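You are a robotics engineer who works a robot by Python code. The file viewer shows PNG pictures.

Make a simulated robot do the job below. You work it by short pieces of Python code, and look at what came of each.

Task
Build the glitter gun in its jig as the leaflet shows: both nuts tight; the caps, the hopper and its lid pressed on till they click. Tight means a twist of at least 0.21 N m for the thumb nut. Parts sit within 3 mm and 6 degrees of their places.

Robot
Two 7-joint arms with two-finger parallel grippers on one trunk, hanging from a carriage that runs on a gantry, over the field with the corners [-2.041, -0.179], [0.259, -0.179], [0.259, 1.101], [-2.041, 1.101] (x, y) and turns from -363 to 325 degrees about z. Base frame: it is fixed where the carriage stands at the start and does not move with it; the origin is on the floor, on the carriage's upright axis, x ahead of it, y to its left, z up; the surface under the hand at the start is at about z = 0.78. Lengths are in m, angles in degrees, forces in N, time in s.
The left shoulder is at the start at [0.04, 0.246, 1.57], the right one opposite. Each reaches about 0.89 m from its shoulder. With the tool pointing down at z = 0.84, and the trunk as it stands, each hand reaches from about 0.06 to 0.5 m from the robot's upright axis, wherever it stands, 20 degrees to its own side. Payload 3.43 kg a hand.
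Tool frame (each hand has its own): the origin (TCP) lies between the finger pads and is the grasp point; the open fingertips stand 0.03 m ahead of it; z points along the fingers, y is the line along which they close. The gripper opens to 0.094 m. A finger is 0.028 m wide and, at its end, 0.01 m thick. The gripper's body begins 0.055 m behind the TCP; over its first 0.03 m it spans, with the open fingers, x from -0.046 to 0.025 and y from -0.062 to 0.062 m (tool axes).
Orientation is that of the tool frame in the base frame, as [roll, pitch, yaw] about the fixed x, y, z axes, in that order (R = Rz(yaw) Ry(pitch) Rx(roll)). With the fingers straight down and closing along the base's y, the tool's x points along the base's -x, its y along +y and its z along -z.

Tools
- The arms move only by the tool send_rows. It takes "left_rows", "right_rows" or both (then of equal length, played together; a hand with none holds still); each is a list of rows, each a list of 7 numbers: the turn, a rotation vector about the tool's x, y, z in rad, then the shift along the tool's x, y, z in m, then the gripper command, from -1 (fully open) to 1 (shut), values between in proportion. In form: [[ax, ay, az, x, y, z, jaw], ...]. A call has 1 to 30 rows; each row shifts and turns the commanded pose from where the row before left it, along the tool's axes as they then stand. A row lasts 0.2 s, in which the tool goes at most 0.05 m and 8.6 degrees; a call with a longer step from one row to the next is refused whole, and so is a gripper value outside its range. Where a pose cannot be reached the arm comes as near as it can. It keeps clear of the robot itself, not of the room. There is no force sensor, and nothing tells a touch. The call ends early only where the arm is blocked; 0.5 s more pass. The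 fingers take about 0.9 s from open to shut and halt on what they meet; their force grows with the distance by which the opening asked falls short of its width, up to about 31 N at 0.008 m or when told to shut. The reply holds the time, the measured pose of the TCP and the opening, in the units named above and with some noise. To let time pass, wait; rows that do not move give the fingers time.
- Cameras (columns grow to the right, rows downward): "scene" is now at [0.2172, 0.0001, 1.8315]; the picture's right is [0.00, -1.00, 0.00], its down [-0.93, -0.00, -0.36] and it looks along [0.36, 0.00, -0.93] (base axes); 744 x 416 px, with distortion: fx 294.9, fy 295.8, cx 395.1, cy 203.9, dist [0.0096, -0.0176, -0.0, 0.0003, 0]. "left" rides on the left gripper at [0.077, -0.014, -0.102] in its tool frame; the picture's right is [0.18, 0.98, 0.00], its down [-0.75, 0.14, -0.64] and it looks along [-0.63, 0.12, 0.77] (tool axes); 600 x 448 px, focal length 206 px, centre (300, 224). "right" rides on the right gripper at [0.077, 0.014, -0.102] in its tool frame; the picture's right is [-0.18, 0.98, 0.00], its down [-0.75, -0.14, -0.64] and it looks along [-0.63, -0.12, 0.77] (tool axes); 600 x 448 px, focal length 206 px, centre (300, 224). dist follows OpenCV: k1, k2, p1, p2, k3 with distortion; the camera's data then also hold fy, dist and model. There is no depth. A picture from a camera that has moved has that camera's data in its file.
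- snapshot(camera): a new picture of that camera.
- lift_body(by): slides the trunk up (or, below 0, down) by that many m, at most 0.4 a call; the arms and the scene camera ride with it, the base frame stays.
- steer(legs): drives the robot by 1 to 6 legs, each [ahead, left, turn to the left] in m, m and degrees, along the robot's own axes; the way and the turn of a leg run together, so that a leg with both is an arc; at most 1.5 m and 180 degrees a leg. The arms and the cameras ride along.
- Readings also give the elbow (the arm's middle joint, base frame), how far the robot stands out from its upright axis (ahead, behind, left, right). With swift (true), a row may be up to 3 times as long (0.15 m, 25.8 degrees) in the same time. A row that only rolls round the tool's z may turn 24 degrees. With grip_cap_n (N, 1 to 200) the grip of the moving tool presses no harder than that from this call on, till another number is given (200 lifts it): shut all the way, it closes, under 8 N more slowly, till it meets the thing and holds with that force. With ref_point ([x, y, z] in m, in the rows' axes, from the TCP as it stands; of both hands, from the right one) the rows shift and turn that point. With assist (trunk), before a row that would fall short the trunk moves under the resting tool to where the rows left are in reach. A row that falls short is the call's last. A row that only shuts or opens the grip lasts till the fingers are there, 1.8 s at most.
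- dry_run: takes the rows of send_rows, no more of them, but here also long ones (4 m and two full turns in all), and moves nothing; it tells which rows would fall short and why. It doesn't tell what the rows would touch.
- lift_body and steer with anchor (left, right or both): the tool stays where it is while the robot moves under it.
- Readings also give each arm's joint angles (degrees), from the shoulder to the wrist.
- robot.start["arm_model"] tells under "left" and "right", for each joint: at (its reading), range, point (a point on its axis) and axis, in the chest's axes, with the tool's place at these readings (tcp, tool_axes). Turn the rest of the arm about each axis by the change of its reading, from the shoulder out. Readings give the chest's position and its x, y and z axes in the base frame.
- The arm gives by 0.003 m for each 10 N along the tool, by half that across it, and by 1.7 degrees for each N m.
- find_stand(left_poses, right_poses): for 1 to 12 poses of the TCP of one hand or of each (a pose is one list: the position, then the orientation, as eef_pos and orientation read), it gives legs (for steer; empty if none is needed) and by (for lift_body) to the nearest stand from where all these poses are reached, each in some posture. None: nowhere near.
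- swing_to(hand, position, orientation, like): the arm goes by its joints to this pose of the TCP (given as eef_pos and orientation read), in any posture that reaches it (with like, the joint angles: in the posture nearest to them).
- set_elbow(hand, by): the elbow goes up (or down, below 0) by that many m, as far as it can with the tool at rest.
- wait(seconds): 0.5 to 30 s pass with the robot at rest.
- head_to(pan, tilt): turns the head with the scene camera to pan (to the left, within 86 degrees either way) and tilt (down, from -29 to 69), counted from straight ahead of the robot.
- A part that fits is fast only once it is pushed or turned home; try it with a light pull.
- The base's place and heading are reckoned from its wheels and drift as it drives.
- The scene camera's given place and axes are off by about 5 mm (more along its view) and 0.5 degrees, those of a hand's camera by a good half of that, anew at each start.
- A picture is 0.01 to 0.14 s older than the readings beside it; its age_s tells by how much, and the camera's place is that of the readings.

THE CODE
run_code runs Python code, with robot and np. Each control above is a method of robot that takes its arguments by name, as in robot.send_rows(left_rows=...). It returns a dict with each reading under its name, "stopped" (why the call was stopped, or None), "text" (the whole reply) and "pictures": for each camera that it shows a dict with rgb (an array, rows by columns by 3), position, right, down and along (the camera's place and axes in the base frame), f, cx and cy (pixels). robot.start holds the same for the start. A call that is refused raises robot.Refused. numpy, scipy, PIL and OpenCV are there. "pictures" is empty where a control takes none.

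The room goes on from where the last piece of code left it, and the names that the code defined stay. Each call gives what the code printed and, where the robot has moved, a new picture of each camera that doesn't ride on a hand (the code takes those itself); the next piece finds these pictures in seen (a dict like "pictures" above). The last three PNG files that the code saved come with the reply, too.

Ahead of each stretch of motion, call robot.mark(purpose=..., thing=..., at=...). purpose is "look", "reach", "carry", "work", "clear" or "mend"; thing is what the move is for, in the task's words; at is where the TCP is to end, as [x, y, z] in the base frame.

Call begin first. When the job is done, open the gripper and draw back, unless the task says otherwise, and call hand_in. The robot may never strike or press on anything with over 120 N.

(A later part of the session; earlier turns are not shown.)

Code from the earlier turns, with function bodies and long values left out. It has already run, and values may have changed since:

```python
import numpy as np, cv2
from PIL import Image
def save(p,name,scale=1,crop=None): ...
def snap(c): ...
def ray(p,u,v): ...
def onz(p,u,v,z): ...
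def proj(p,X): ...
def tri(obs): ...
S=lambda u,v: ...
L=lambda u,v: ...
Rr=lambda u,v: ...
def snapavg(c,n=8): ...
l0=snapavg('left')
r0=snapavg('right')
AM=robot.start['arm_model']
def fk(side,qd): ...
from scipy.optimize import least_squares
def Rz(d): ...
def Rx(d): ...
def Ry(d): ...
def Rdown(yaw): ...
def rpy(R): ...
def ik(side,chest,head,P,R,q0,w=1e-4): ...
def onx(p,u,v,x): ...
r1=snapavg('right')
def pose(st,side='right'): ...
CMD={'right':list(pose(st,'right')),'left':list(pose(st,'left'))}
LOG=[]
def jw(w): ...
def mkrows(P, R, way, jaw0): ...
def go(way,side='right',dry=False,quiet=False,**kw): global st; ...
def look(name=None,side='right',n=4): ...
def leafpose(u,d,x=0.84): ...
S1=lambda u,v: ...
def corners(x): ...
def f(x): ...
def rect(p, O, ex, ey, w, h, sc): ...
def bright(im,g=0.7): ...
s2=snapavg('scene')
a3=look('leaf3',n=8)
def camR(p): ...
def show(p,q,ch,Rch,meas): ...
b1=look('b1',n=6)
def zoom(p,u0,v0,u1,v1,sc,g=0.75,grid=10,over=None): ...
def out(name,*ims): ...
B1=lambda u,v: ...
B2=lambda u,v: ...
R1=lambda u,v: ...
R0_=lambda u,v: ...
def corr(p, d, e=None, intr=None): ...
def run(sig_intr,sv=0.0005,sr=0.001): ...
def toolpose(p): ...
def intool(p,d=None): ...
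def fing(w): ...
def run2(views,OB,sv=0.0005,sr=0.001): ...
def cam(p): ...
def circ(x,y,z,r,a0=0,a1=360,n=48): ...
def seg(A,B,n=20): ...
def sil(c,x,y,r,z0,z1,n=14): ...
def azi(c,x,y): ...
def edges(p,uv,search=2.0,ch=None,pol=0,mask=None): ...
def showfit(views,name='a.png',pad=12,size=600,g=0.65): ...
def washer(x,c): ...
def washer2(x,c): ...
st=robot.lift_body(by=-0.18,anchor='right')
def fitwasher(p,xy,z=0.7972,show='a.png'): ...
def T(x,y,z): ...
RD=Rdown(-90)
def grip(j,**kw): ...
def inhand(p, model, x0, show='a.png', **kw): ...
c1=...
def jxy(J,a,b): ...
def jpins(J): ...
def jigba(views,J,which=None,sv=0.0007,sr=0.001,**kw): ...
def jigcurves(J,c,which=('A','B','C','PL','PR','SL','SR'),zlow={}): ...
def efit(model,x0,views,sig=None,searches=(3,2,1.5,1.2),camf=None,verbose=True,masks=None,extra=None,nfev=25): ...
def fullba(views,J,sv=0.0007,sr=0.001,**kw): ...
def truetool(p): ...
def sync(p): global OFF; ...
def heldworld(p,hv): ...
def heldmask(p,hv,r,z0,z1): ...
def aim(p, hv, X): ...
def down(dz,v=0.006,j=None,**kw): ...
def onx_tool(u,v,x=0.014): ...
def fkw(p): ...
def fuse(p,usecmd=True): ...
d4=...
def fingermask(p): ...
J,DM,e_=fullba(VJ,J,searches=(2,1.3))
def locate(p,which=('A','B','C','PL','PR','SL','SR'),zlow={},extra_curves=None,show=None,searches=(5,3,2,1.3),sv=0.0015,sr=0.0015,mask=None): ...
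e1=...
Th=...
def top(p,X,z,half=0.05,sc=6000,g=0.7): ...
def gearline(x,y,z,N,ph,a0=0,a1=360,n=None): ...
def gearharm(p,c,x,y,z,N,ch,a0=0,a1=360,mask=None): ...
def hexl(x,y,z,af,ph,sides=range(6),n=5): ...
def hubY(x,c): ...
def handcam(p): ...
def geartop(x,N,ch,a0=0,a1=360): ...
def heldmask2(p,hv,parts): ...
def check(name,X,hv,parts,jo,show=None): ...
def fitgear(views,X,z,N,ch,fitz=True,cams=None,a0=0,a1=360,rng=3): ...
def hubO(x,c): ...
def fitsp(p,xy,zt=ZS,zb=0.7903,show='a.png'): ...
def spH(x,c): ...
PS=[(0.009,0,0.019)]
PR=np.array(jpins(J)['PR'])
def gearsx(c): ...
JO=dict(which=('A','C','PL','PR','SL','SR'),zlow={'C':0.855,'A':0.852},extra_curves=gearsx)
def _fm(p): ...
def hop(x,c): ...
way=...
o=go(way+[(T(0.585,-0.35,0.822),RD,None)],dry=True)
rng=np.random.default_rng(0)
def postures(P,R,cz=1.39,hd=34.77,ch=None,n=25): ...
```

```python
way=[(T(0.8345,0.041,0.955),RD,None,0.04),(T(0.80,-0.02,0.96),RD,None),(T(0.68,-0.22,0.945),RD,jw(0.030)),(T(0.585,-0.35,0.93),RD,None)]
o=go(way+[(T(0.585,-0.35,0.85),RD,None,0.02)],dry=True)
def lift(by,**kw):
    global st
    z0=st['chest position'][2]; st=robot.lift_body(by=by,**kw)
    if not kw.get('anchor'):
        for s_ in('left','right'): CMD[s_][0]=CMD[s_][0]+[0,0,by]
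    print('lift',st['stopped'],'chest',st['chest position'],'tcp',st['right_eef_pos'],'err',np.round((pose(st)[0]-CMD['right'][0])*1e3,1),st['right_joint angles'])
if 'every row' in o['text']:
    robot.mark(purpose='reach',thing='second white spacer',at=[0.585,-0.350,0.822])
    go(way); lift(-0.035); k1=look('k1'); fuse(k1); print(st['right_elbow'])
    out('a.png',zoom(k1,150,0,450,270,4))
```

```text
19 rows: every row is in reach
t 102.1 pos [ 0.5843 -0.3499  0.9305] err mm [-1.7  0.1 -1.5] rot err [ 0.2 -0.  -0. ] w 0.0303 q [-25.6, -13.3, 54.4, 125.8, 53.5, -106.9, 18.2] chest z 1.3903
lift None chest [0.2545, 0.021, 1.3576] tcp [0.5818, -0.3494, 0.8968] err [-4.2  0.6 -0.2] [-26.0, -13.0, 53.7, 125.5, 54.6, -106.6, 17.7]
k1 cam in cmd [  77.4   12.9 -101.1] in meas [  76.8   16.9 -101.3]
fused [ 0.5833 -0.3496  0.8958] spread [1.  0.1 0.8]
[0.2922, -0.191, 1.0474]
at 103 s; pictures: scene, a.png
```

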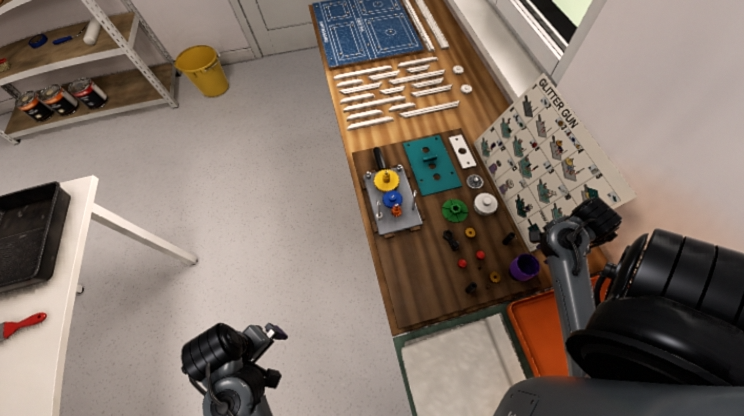

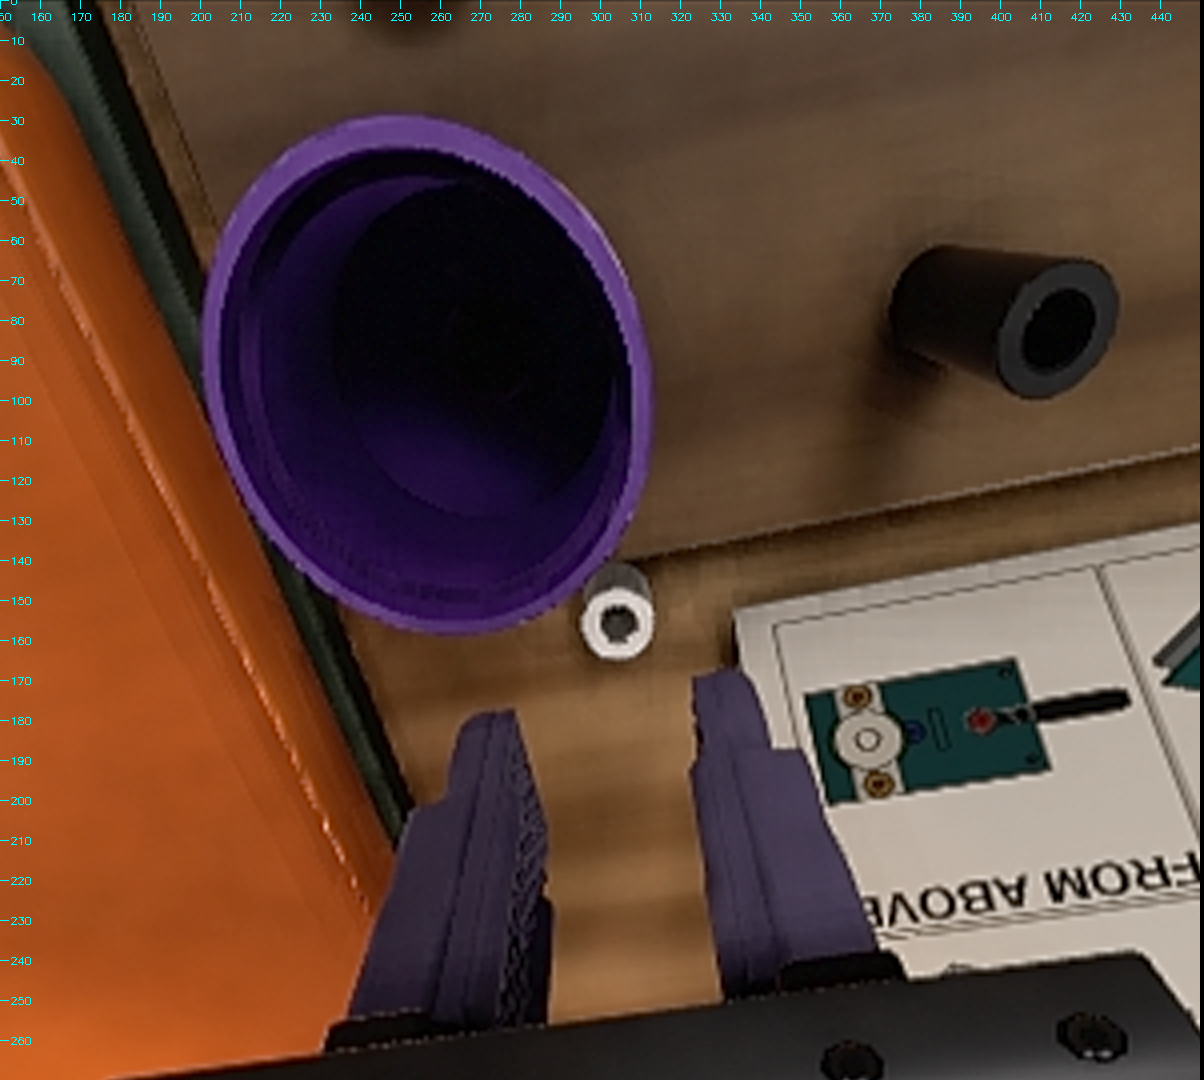

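```python
def spfree(x,c):
    a=azi(c,x[0],x[1]); return [circ(x[0],x[1],x[2],0.0091),circ(x[0],x[1],x[2],0.0046,n=24),circ(x[0],x[1],x[2]-0.0187,0.0091,a-60,a+10,12)]
S2_=efit(spfree,[0.586,-0.3505,0.799],[k1],searches=(3,2,1.5,1.2)); showfit([k1],'a.png')
print('tri',tri([(cam(k1),304.3,155.7),(cam(r0),278,158)]))
HP=efit(lambda x,c:[circ(x[0],x[1],x[2],x[3],n=100),circ(x[0],x[1],x[2],x[4],n=100)],[0.569,-0.2865,0.872,0.030,0.027],[k1,r0,e1],searches=(4,3,2,1.5)); showfit([k1,r0,e1],'b.png',size=450)
print('leaflet corner',onz(cam(k1),333.5,152,0.784),onz(cam(k1),340,166,0.80))
```

```text
fit [ 0.5851 -0.3514  0.7945] n 84 / 84 mad px 0.23
tri (array([ 0.58461326, -0.34851648,  0.79834034]), [array([-0.5, -0.8]), array([-0.4,  0.3])])
fit [ 0.5686 -0.2861  0.875   0.0277  0.0271] n 394 / 600 mad px 0.53
leaflet corner [ 0.61538456 -0.35679139  0.784     ] [ 0.6192376  -0.36618761  0.8       ]
at 103 s; pictures: a.png, b.png
```

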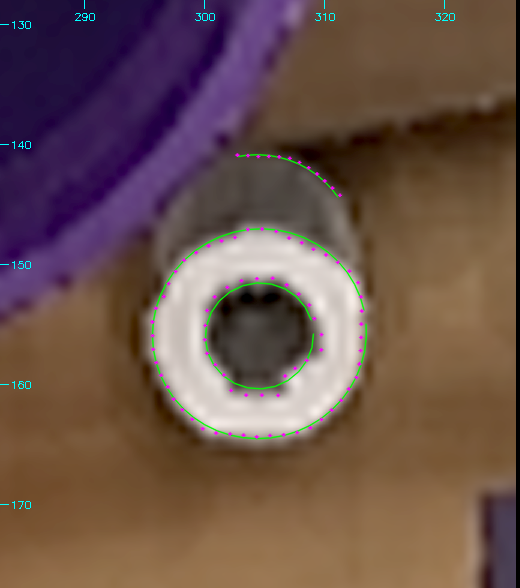

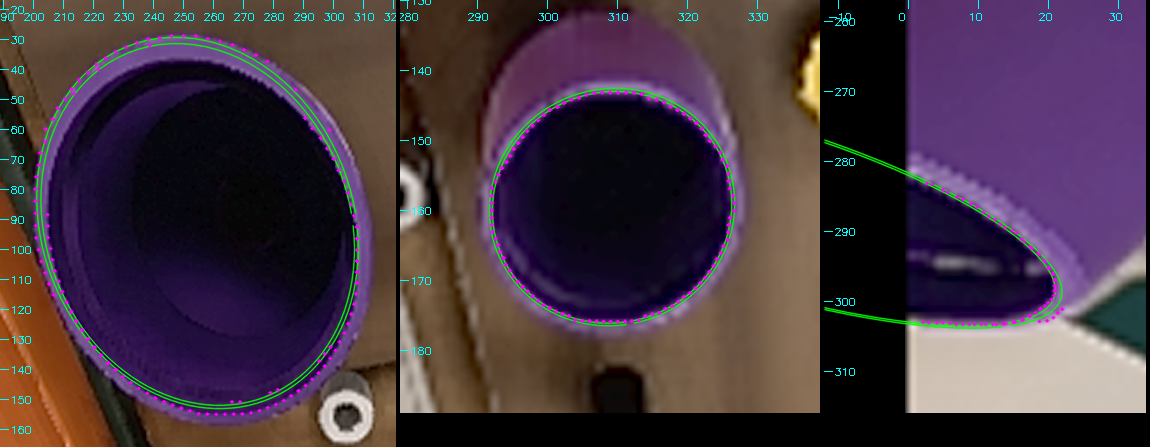

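```python
c_=cam(k1); pts=np.array([onz(c_,u,v,0.872) for u,v in[(200.5,85),(250,28.5),(313,100),(264,158.5),(215,45),(295,50),(220,135),(300,143)]])
o=least_squares(lambda x:np.hypot(pts[:,0]-x[0],pts[:,1]-x[1])-x[2],[0.57,-0.287,0.03]); print(o.x)
HP=efit(lambda x,c:[circ(x[0],x[1],x[2],x[3],n=100),circ(x[0],x[1],x[2],x[3]-0.0028,n=100)],[o.x[0],o.x[1],0.872,o.x[2]],[k1,r0,e1],searches=(2,1.5,1.2)); showfit([k1,r0,e1],'b.png',size=450)
w=onz(c_,304.3,155.7,0.798); print(w)
go([(T(w[0],w[1]-0.003,0.845),RD,None,0.02)])
k2=look('k2'); fuse(k2); out('a.png',zoom(k2,230,100,400,260,6))
```

```text
[ 0.56902564 -0.28817809  0.03017382]
fit [ 0.5689 -0.2881  0.8738  0.03  ] n 429 / 600 mad px 0.8
[ 0.58497461 -0.34956476  0.798     ]
t 104.2 pos [ 0.5836 -0.3525  0.8454] err mm [-4.   0.5 -0.8] rot err [0.1 0.1 0. ] w 0.0303 q [-20.0, -13.3, 55.5, 116.1, 66.3, -100.0, 2.7] chest z 1.3549
k2 cam in cmd [  78.4   11.1 -100.2] in meas [  78.1   14.9 -100.9]
fused [ 0.5843 -0.3523  0.8446] spread [0.8 0.4 0.5]
at 104 s; pictures: scene, b.png, a.png
```

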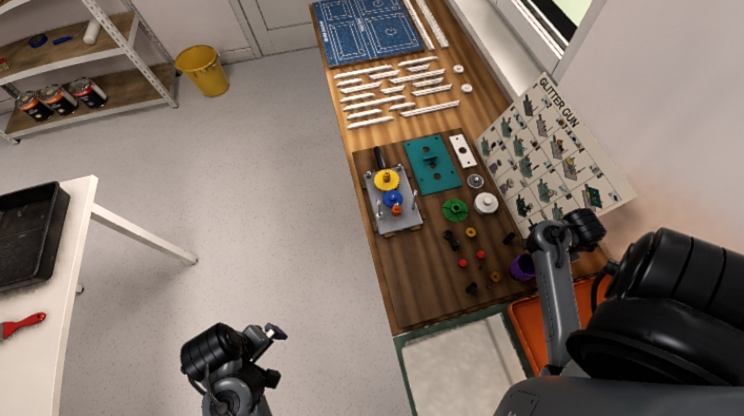

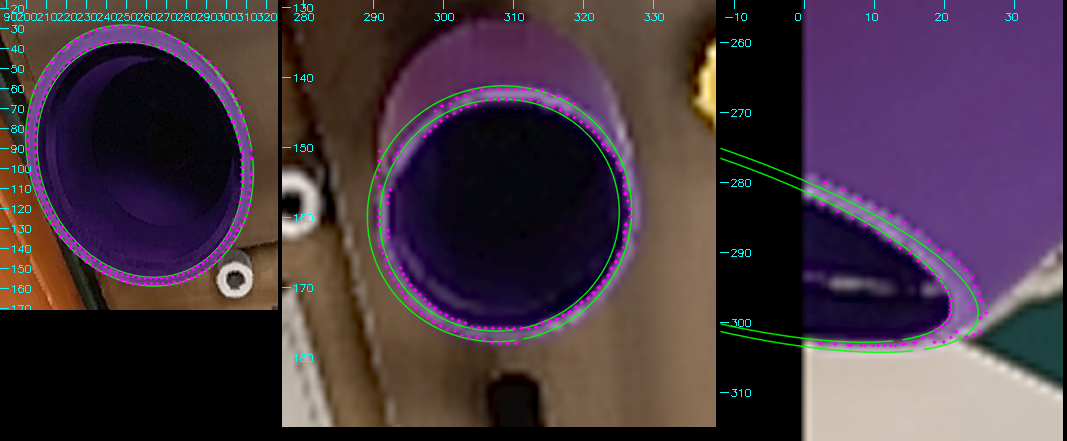

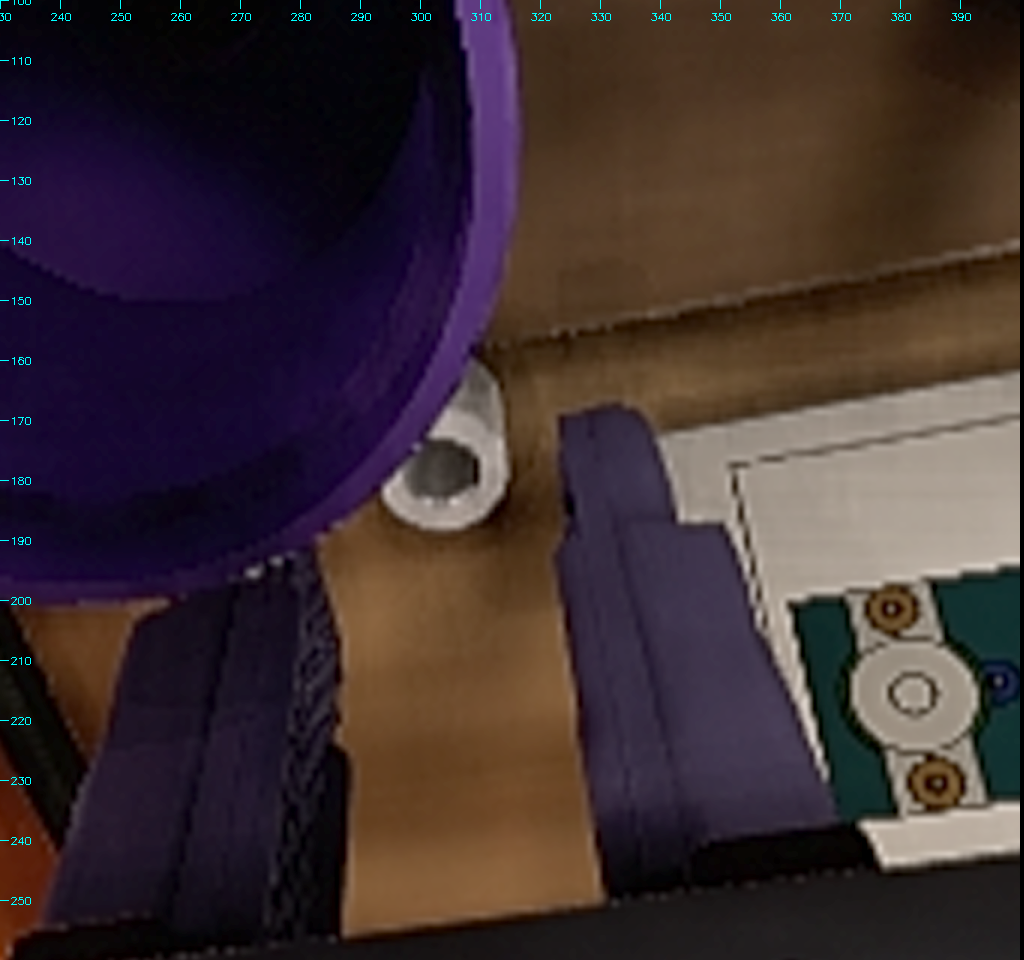

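```python
mk=np.zeros((448,600),np.uint8); cv2.fillConvexPoly(mk,np.round(proj(cam(k2),circ(HP[0],HP[1],HP[2],0.031))).astype(np.int32),1)
S2_=efit(lambda x,c:[circ(x[0],x[1],x[2],0.0091),circ(x[0],x[1],x[2],0.0046,n=24)],[0.585,-0.3496,0.798],[k1,k2],searches=(2,1.5,1.2),masks=[np.zeros((448,600),bool),mk>0]); showfit([k1,k2],'a.png')
w=efit(lambda x,c:[circ(x[0],x[1],0.798,0.0091),circ(x[0],x[1],0.798,0.0046,n=24)],S2_[:2],[k2],searches=(2,1.5,1.2),masks=[mk>0])
way=[(T(w[0],w[1]-0.003,0.8205),RD,None,0.008)]
o=go(way,dry=True)
if 'every row' in o['text'] and abs(S2_[2]-0.798)<0.004:
    go(way); k3=look('k3'); fuse(k3)
    grip(1.0); k4=look('k4'); out('b.png',zoom(k3,260,150,360,260,6),zoom(k4,260,150,360,260,6))
```

```text
fit [ 0.5851 -0.3499  0.799 ] n 112 / 144 mad px 0.47
fit [ 0.5846 -0.3505] n 40 / 72 mad px 0.22
4 rows: every row is in reach
t 105.5 pos [ 0.5863 -0.3533  0.821 ] err mm [-1.6  0.9 -1.1] rot err [ 0.   0.1 -0. ] w 0.0303 q [-14.7, -13.5, 58.9, 110.7, 72.6, -96.0, -7.5] chest z 1.3547
k3 cam in cmd [  78.8   13.4 -100.8] in meas [  77.9   14.8 -101.9]
fused [ 0.5861 -0.3532  0.8205] spread [0.3 0.5 0.6]
t 106.3 pos [ 0.5864 -0.3534  0.8211] err mm [-1.5  0.8 -1. ] rot err [ 0.   0.1 -0. ] w 0.0165 q [-14.7, -13.5, 58.9, 110.7, 72.6, -96.0, -7.4] chest z 1.3547
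k4 cam in cmd [  78.8   13.5 -100.8] in meas [  78.    14.8 -101.8]
at 106 s; pictures: scene, a.png, b.png
```

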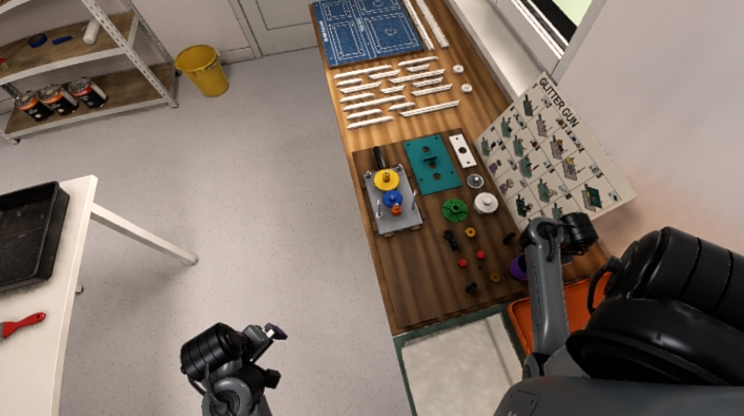

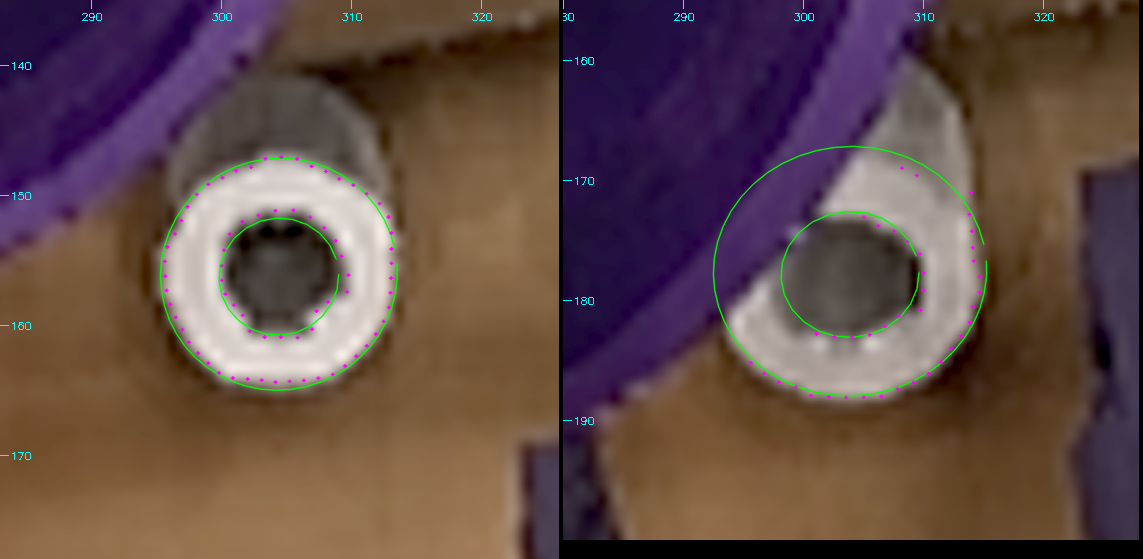

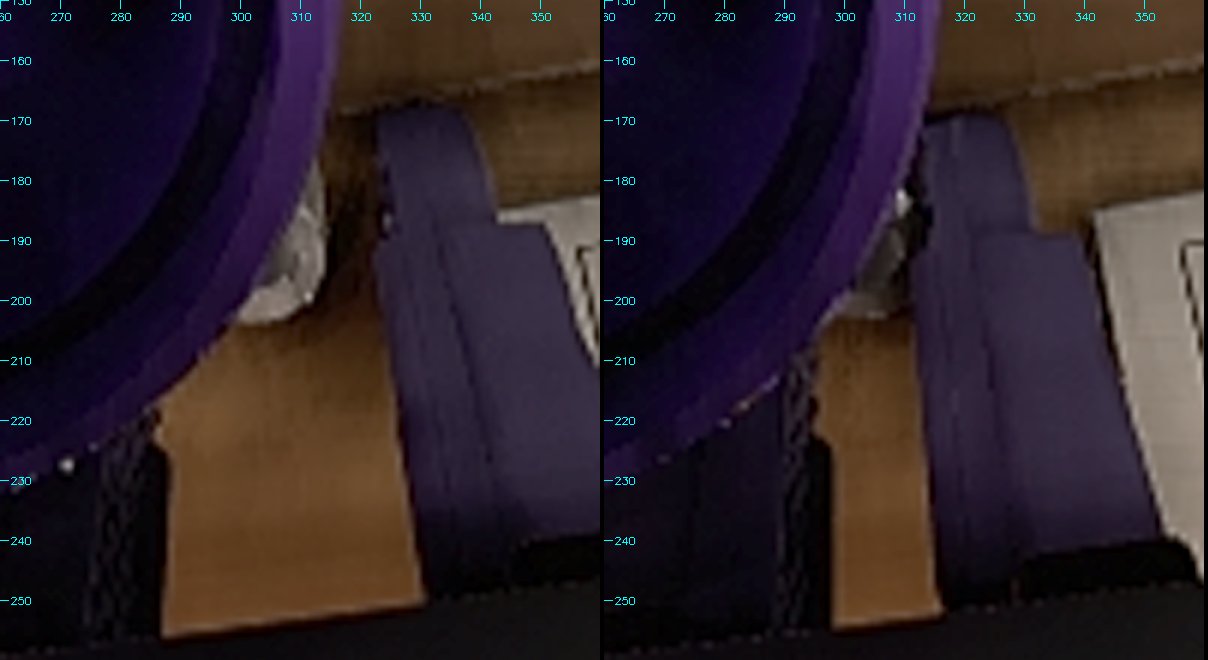

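```python
zt=0.7985-truetool(k3)[0][2]; HV=np.array([-0.003,0,zt-0.019])
robot.mark(purpose='carry',thing='second white spacer',at=[0.835,-0.0686,0.863])
go([(CMD['right'][0]+[-0.001,0,0.078],RD,None,0.026)]); lift(0.035)
k5=look('k5'); hh=inhand(k5,spH,[-0.003,0,0.0045],masks=[_fm(k5)],searches=(2,1.5,1.2),show='b.png')
HV[:2]=[hh[0],0]; OFF=np.array([0.0,-0.0003,-0.0025])
way=[(T(0.66,-0.26,0.95),RD,None),(T(0.79,-0.105,0.966),RD,None),(Th(PR+[0,0,0.011],RD,HV),RD,None),(Th(PR+[0,0,0.005],RD,HV),RD,None)]
o=go(way,dry=True)
if 'every row' in o['text'] and abs(hh[0]+0.003)<0.002:
    go(way); p,d=check('k6',PR,HV,PS,dict(JO,which=('A','C','PR','SR')),show='a.png')
    hh2=inhand(p,spH,hh,masks=[_fm(p)],searches=(2,1.5,1.2),show='c.png')
```

```text
t 107.7 pos [ 0.5838 -0.3533  0.9015] err mm [-3.1  0.9  1.4] rot err [ 0.   0.1 -0. ] w 0.0165 q [-30.2, -8.7, 49.1, 125.3, 63.8, -109.2, 14.9] chest z 1.3552
lift None chest [0.2543, 0.0199, 1.3888] tcp [0.5841, -0.3526, 0.935] err [-2.8  1.6 -0.1] [-30.6, -8.3, 48.8, 125.5, 64.0, -109.7, 15.2]
k5 cam in cmd [ 77.8  12.  -98.6] in meas [ 76.4  14.6 -98.6]
fit [-0.0035  0.0006  0.0046] n 49 / 80 mad px 0.32
11 rows: every row is in reach
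t 111.3 pos [ 0.8318 -0.0678  0.9607] err mm [-3.1  1.  -1.3] rot err [ 0.   0.1 -0. ] w 0.0165 q [4.0, 14.7, 5.3, 102.2, 39.7, -112.7, 80.7] chest z 1.391
k6 cam in cmd [  78.9   12.3 -100. ] in meas [  77.9   15.2 -101.3]
locate [-0.24  0.11 -0.11] [ 1.5  -0.29 -0.02] n 631 mad 0.4 tool [ 0.8338 -0.0673  0.9604] -cmd [-1.1  1.5 -1.7]
held-target mm [-1.26  1.72  5.84]
fit [-0.0032  0.0001  0.0051] n 49 / 80 mad px 0.54
at 111 s; pictures: scene, b.png, a.png, c.png
```

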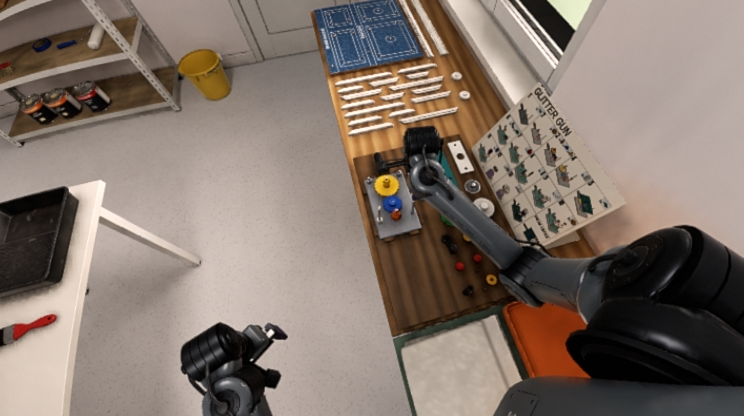

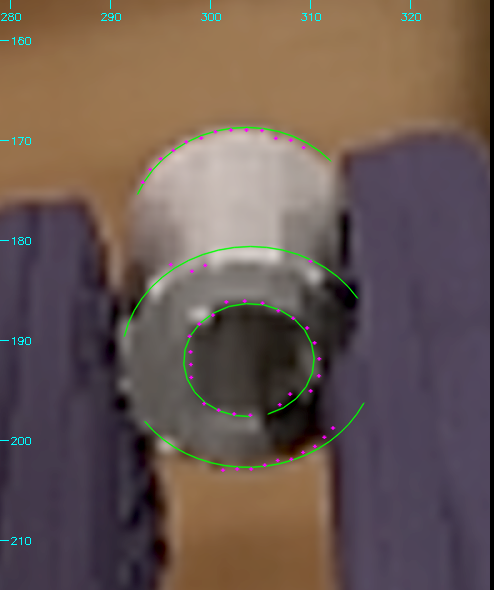

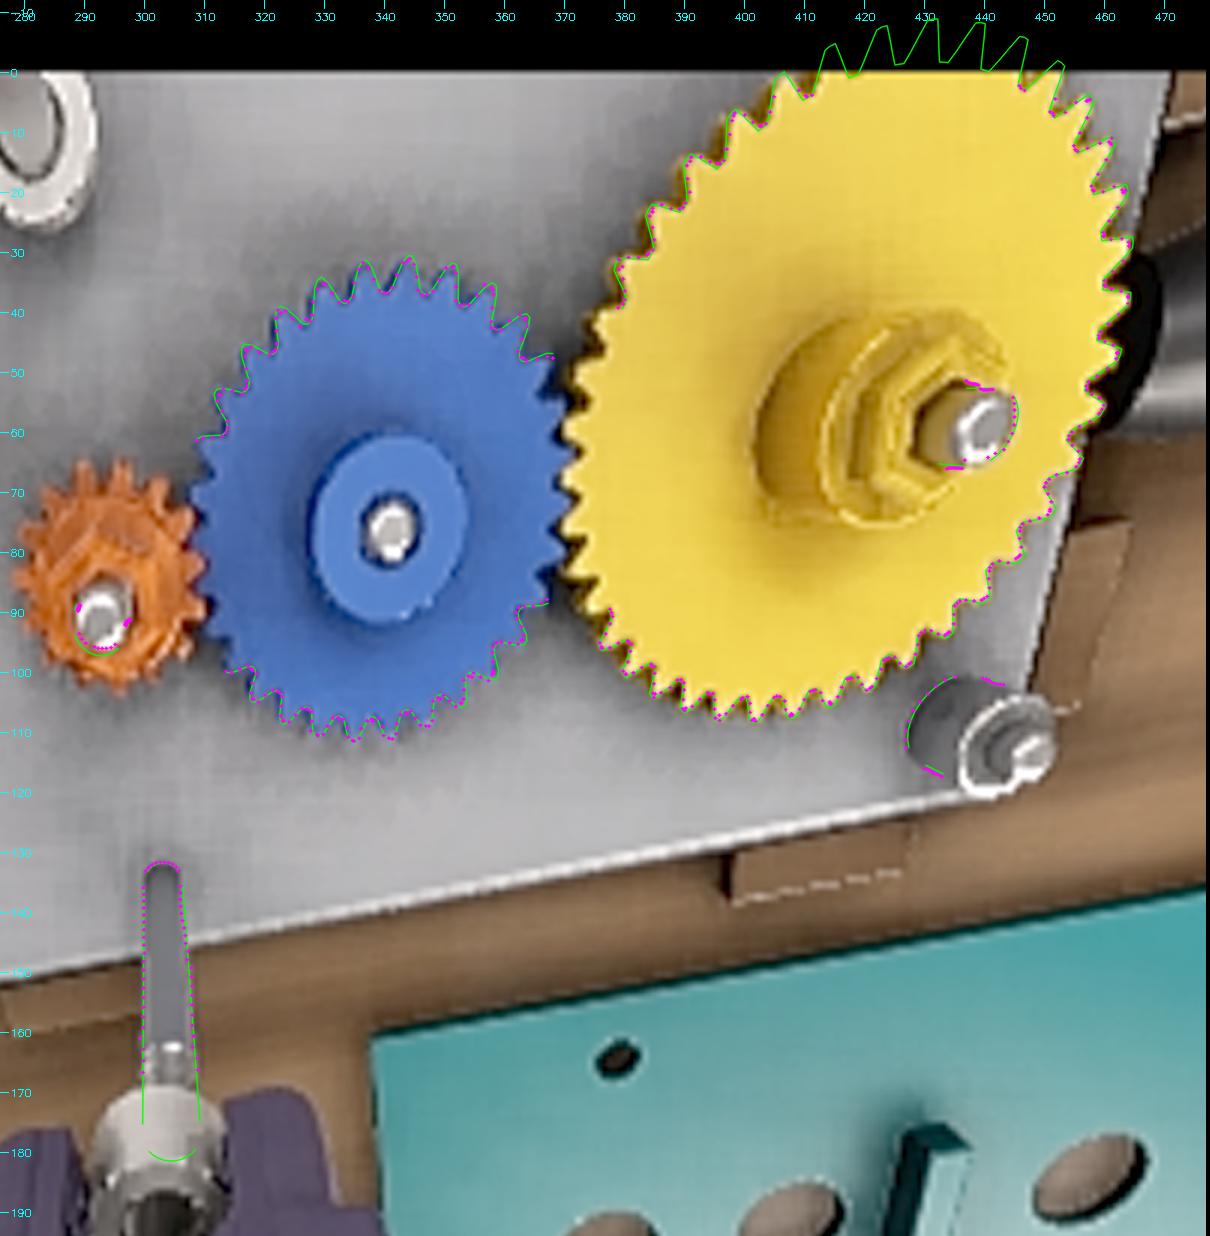

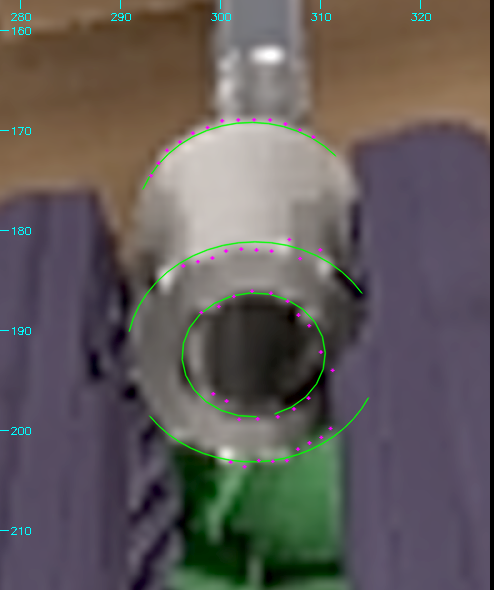

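```python
HV[0]=-0.0033; JR=dict(JO,which=('A','C','PR','SR'),sr=0.0003)
locate(p,**JR); print((heldworld(p,HV)-PR)*1e3)
go([(aim(p,HV,PR+[0,0,0.0018]),RD,None)])
p,d=check('k7',PR,HV,PS,JR)
if np.hypot(*d[:2])<1.0:
    go([(aim(p,HV,PR+[0,0,-0.008]),RD,None,0.004)])
    p,d=check('k8',PR,HV,PS,JR); k8=p
    if d[2]<-5.5:
        X=aim(p,HV,PR); X[2]=p['cmd'][0][2]+(0.8625-truetool(p)[0][2])
        go([(X,RD,None,0.014)])
        p,d=check('k9',[PR[0],PR[1],J[3]],HV,PS,JR)
    out('a.png',zoom(k8,270,150,340,260,7),zoom(p,270,150,340,260,7))
```

```text
locate [-0.01  0.   -0.02] [ 0.92 -1.39  0.04] n 637 mad 0.42 tool [ 0.8335 -0.068   0.9601] -cmd [-1.4  0.8 -1.9]
[-1.45388597  0.94207999  5.58302054]
t 111.9 pos [ 0.8331 -0.0691  0.9575] err mm [-3.3  0.7 -0.7] rot err [ 0.   0.1 -0. ] w 0.0165 q [4.0, 14.4, 5.6, 101.7, 39.8, -112.1, 80.3] chest z 1.391
k7 cam in cmd [  78.    12.7 -100.7] in meas [  77.3   15.8 -101.4]
locate [ 0.01  0.01 -0.04] [-0.13 -0.24 -0.04] n 626 mad 0.4 tool [ 0.8345 -0.0689  0.957 ] -cmd [-1.9  0.8 -1.2]
held-target mm [-0.43  0.02  2.47]
t 112.7 pos [ 0.8343 -0.0687  0.9478] err mm [-2.5  1.1  0. ] rot err [0.1 0.1 0. ] w 0.0165 q [4.0, 13.3, 6.1, 100.2, 39.9, -110.3, 79.4] chest z 1.391
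k8 cam in cmd [ 78.6  12.3 -99.6] in meas [ 77.7  14.6 -99.5]
locate [-0.01  0.01 -0.02] [-0.1  -0.64  0.35] n 609 mad 0.44 tool [ 0.8346 -0.0686  0.9458] -cmd [-2.2  1.1 -2. ]
held-target mm [-0.33  0.33 -8.71]
t 114.3 pos [ 0.834  -0.0708  0.8638] err mm [-3.1 -0.7 -0.7] rot err [0.1 0.1 0. ] w 0.0165 q [4.9, 4.5, 12.7, 88.3, 39.4, -95.4, 72.4] chest z 1.391
k9 cam in cmd [  76.4   11.4 -101.9] in meas [  77.3   14.3 -102.5]
locate [ 0.01  0.   -0.1 ] [ 0.64  0.89 -1.4 ] n 470 mad 0.51 tool [ 0.8344 -0.0694  0.8629] -cmd [-2.7  0.7 -1.5]
held-target mm [-0.55 -0.34 18.81]
at 114 s; pictures: scene, a.png
```

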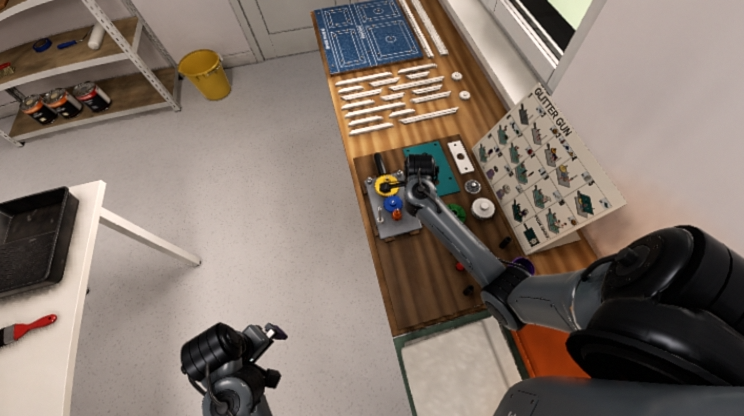

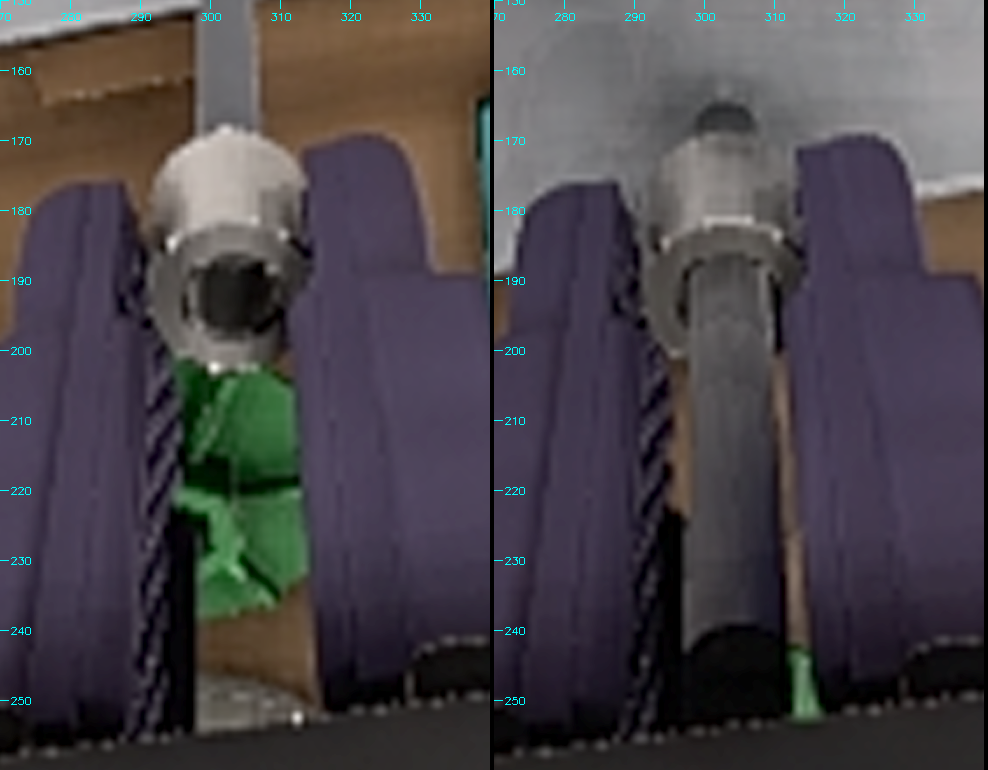

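```python
robot.mark(purpose='clear',thing='second white spacer',at=[0.835,-0.0686,0.955])
grip(jw(0.030)); k10=look('k10'); k10['mask']=heldmask2(k10,HV-[0,0,0.018],PS); locate(k10,**JR)
out('a.png',zoom(k10,270,140,340,220,7,over=[(proj(cam(k10),circ(PR[0],PR[1],z,0.009)),(0,255,0),'l') for z in(J[3],J[3]+0.019)]))
# teal plate: x,y,yaw,z of the top, then shape
TS=np.array([-0.058,0.163,0.063,0.0135,0.0047,0.045,0.115,0.0529,0.1505,0.0518])
TEAL=[-0.8,0.5,0.4]
def tealpts(x,P): 
    P=np.atleast_2d(P); c_,s_=np.cos(x[2]),np.sin(x[2]); return np.stack([x[0]+P[:,0]*c_-P[:,1]*s_,x[1]+P[:,0]*s_+P[:,1]*c_,x[3]+P[:,2]],1)
def teallocal(S,big=True):
    o=[seg([S[0]+.004,sg*S[2],0],[S[1]-.004,sg*S[2],0],40) for sg in(-1,1)]+[seg([a,-S[2]+.004,0],[a,S[2]-.004,0],24) for a in S[:2]]
    if big: o+=[circ(a,0,0,S[3],n=32) for a in(0,S[5],S[6])]
    o+=[circ(a,sg*b,0,S[4],n=16) for a,b in[(0,S[7]),(S[8],S[9])] for sg in(-1,1)]
    return o
def teal(x,S,big=True): return [(tealpts(x,k),dict(ch=[0,0.5,0.5])) for k in teallocal(S,big)]
VT=[b1,c1,k6,k7,d4,r1,j4]if 'k6' in globals() else None
nm={p['name']:p for p in LOG}; VT=[b1,c1,nm['k6'],nm['k8'],r1,nm['i4']]
for n_,uv in dict(corner=(338,161),hole=(379,164.3),h3=(456,185)).items(): print(n_,onz(cam(nm['k6']),*uv,0.795))
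x=efit(lambda x,c:teal(x[:4],x[4:]),np.r_[0.9275,-0.178,0.0,0.795,TS],VT,masks=[fingermask(p) for p in VT],searches=(6,4,2.5,1.5),sig=np.r_[.01,.01,.05,.003,.01,.01,.005,.002,.001,[.0005]*5])
TP,TS=x[:4],x[4:]
out('b.png',zoom(VT[2],325,120,490,250,8,over=efit.over[2])); out('c.png',zoom(b1,395,115,600,230,7,over=efit.over[0]))
```

```text
t 115.1 pos [ 0.8339 -0.071   0.8638] err mm [-3.2 -0.9 -0.7] rot err [0.1 0.1 0. ] w 0.0297 q [5.0, 4.5, 12.7, 88.3, 39.5, -95.4, 72.4] chest z 1.391
k10 cam in cmd [  76.3   11.3 -101.8] in meas [  77.4   14.3 -102.4]
locate [ 0.01  0.   -0.1 ] [ 0.69  0.78 -1.68] n 490 mad 0.56 tool [ 0.8344 -0.0696  0.8626] -cmd [-2.8  0.5 -1.9]
corner [ 0.87524804 -0.10966025  0.795     ]
hole [ 0.93025779 -0.12472459  0.795     ]
h3 [ 1.04346978 -0.1783546   0.795     ]
fit [ 0.9298 -0.1771  0.0005  0.7971 -0.0547  0.1648  0.0678  0.0127  0.0046  0.0448  0.1146  0.0527  0.1506  0.0518] n 1270 / 1728 mad px 0.18
at 115 s; pictures: scene, a.png, b.png, c.png
```

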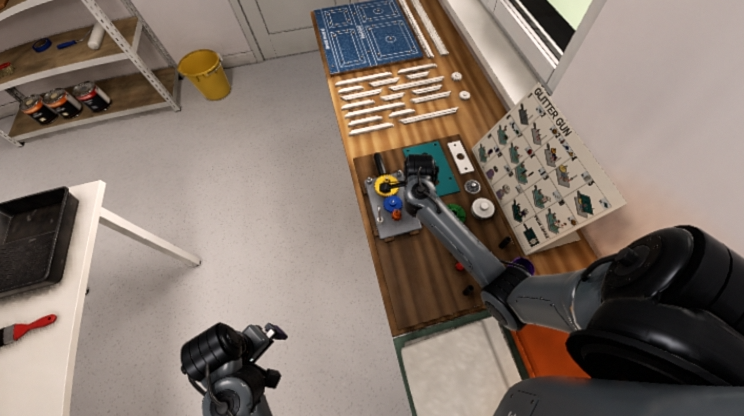

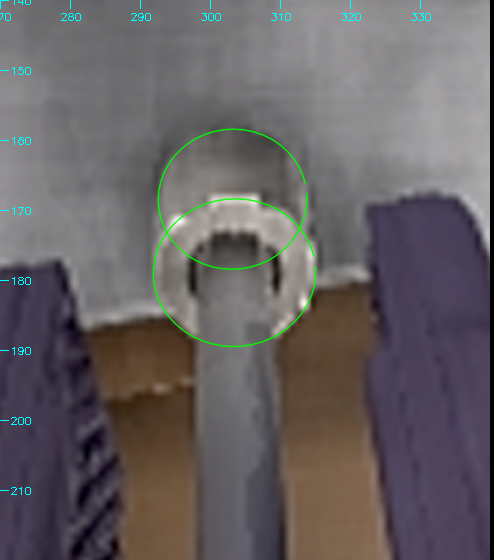

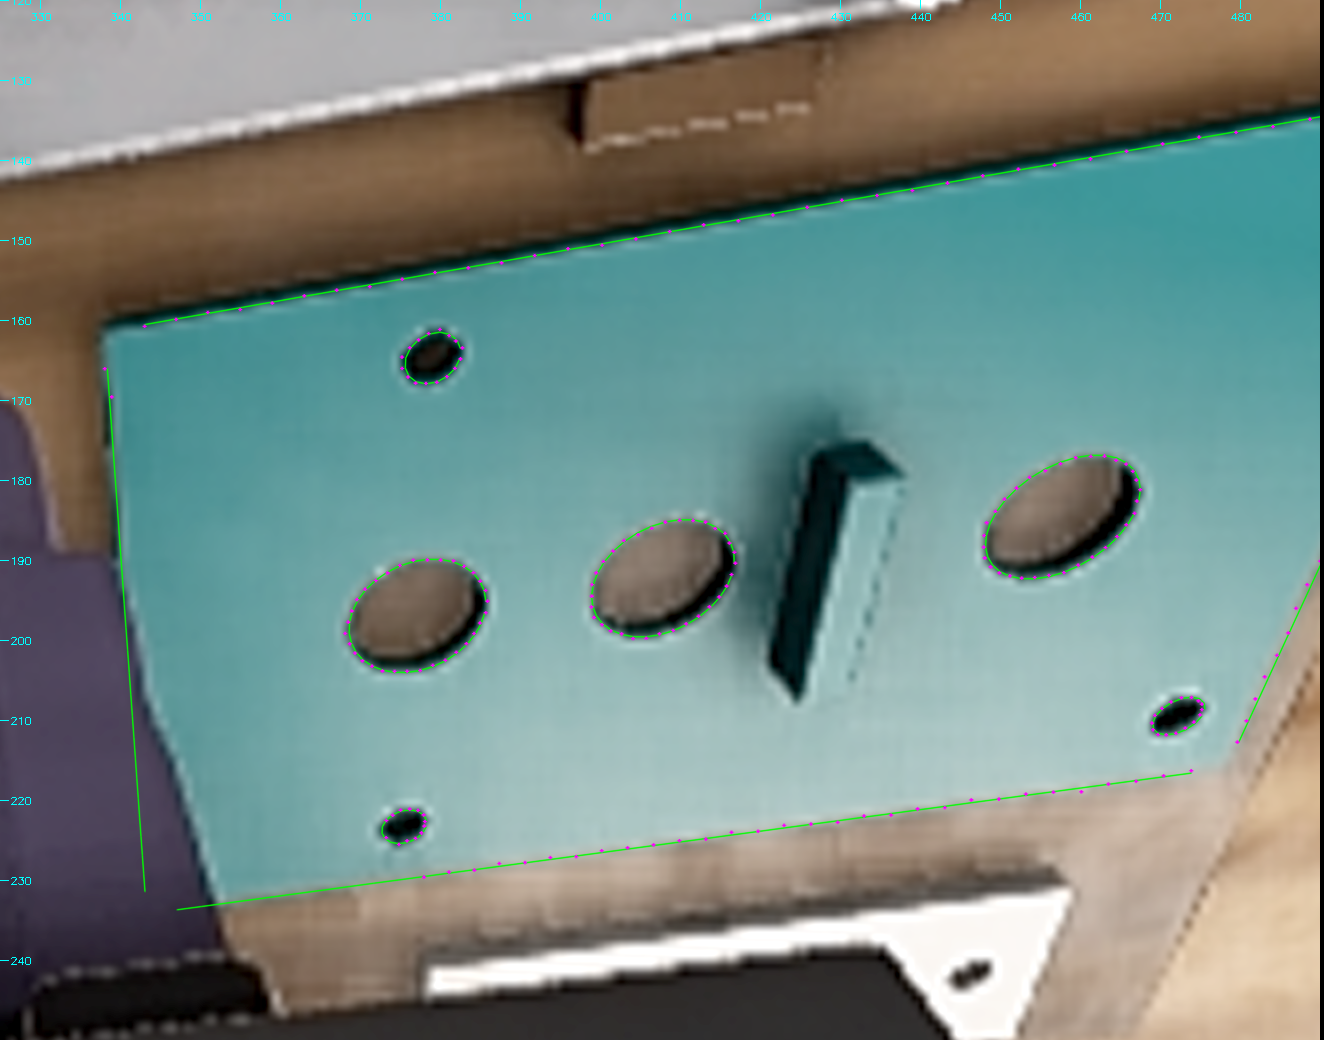

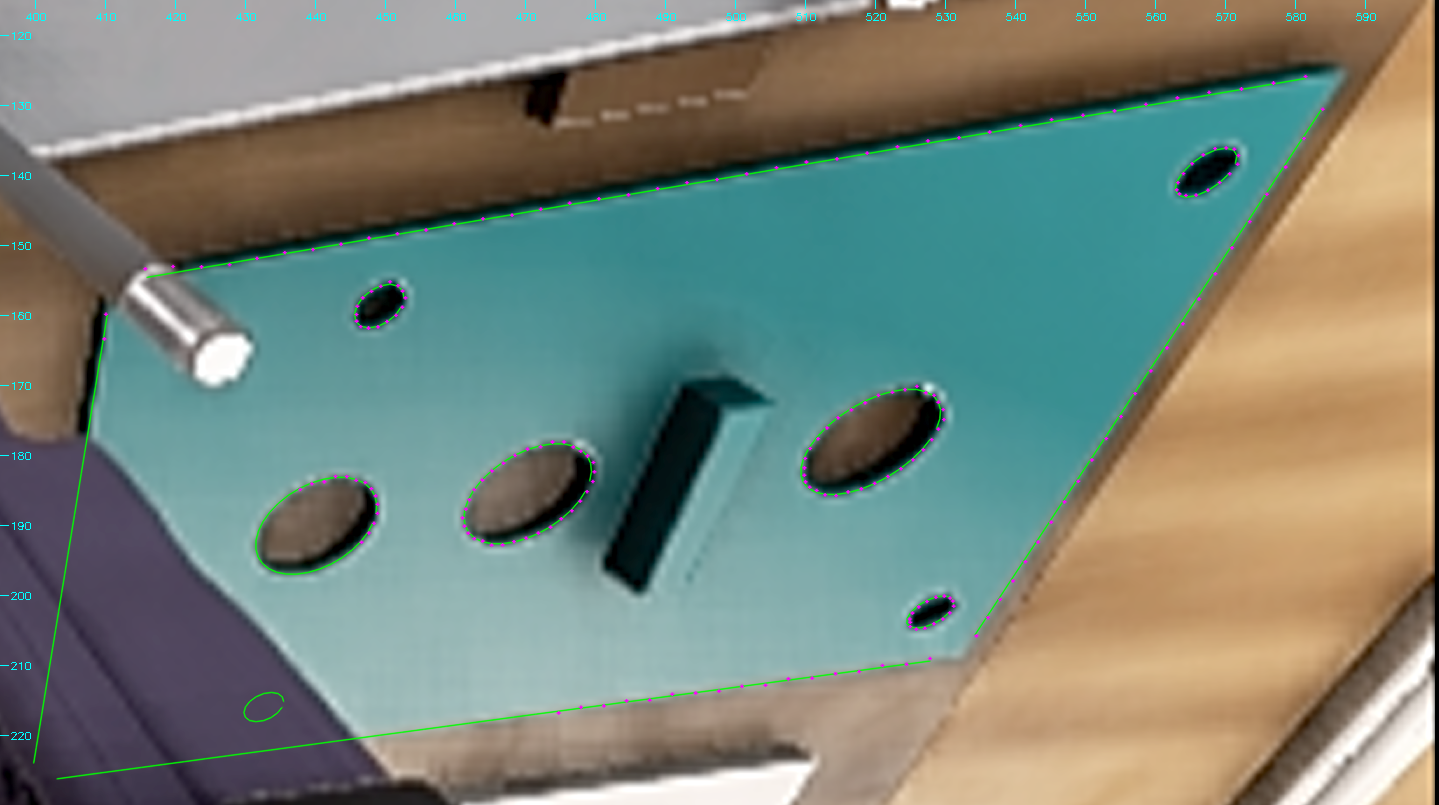

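```python
ck=cam(nm['k6']); cb=cam(b1)
for a,b in [((430.7,180.3),(497.7,174)),((438,179),(505.5,172.3)),((424.7,207.8),(486.3,200))]: print('fin top',np.round(tri([(ck,*a),(cb,*b)])[0]-[TP[0],TP[1],0],4),np.round(onz(ck,*a,0.8105)-[TP[0],TP[1],0],4))
for a in [(426.3,176.5),(433.3,175),(421,203)]: print('fin base',np.round(onz(ck,*a,0.7965)-[TP[0],TP[1],0],4))
def ortho(p,x0,x1,y0,y1,z,sc=4000,g=0.6):
    im=bright(rect(cam(p),[x0,y1,z],[1,0,0],[0,-1,0],x1-x0,y1-y0,sc),g).copy()
    for x in np.arange(np.ceil(x0*50)/50,x1,0.02): cv2.line(im,(int((x-x0)*sc),0),(int((x-x0)*sc),8),(0,255,255),1); cv2.putText(im,'%.2f'%x,(int((x-x0)*sc)-14,20),0,0.35,(0,255,255),1)
    for y in np.arange(np.ceil(y0*100)/100,y1,0.01): cv2.line(im,(0,int((y1-y)*sc)),(8,int((y1-y)*sc)),(0,255,255),1); cv2.putText(im,'%.2f'%y,(10,int((y1-y)*sc)+4),0,0.35,(0,255,255),1)
    return im
Image.fromarray(np.vstack([ortho(nm[k],0.75,1.13,0.03,0.095,0.798) for k in('c1','f4','i4','j4')])).save('a.png')
```

```text
fin top [0.0666 0.023  0.8099] [0.0662 0.0237 0.8105]
fin top [0.0745 0.025  0.8121] [0.0756 0.0239 0.8105]
fin top [ 0.0664 -0.0217  0.8117] [ 0.0672 -0.0231  0.8105]
fin base [0.0671 0.0221 0.7965]
fin base [0.0764 0.0228 0.7965]
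fin base [ 0.0681 -0.024   0.7965]
at 115 s; pictures: a.png
```

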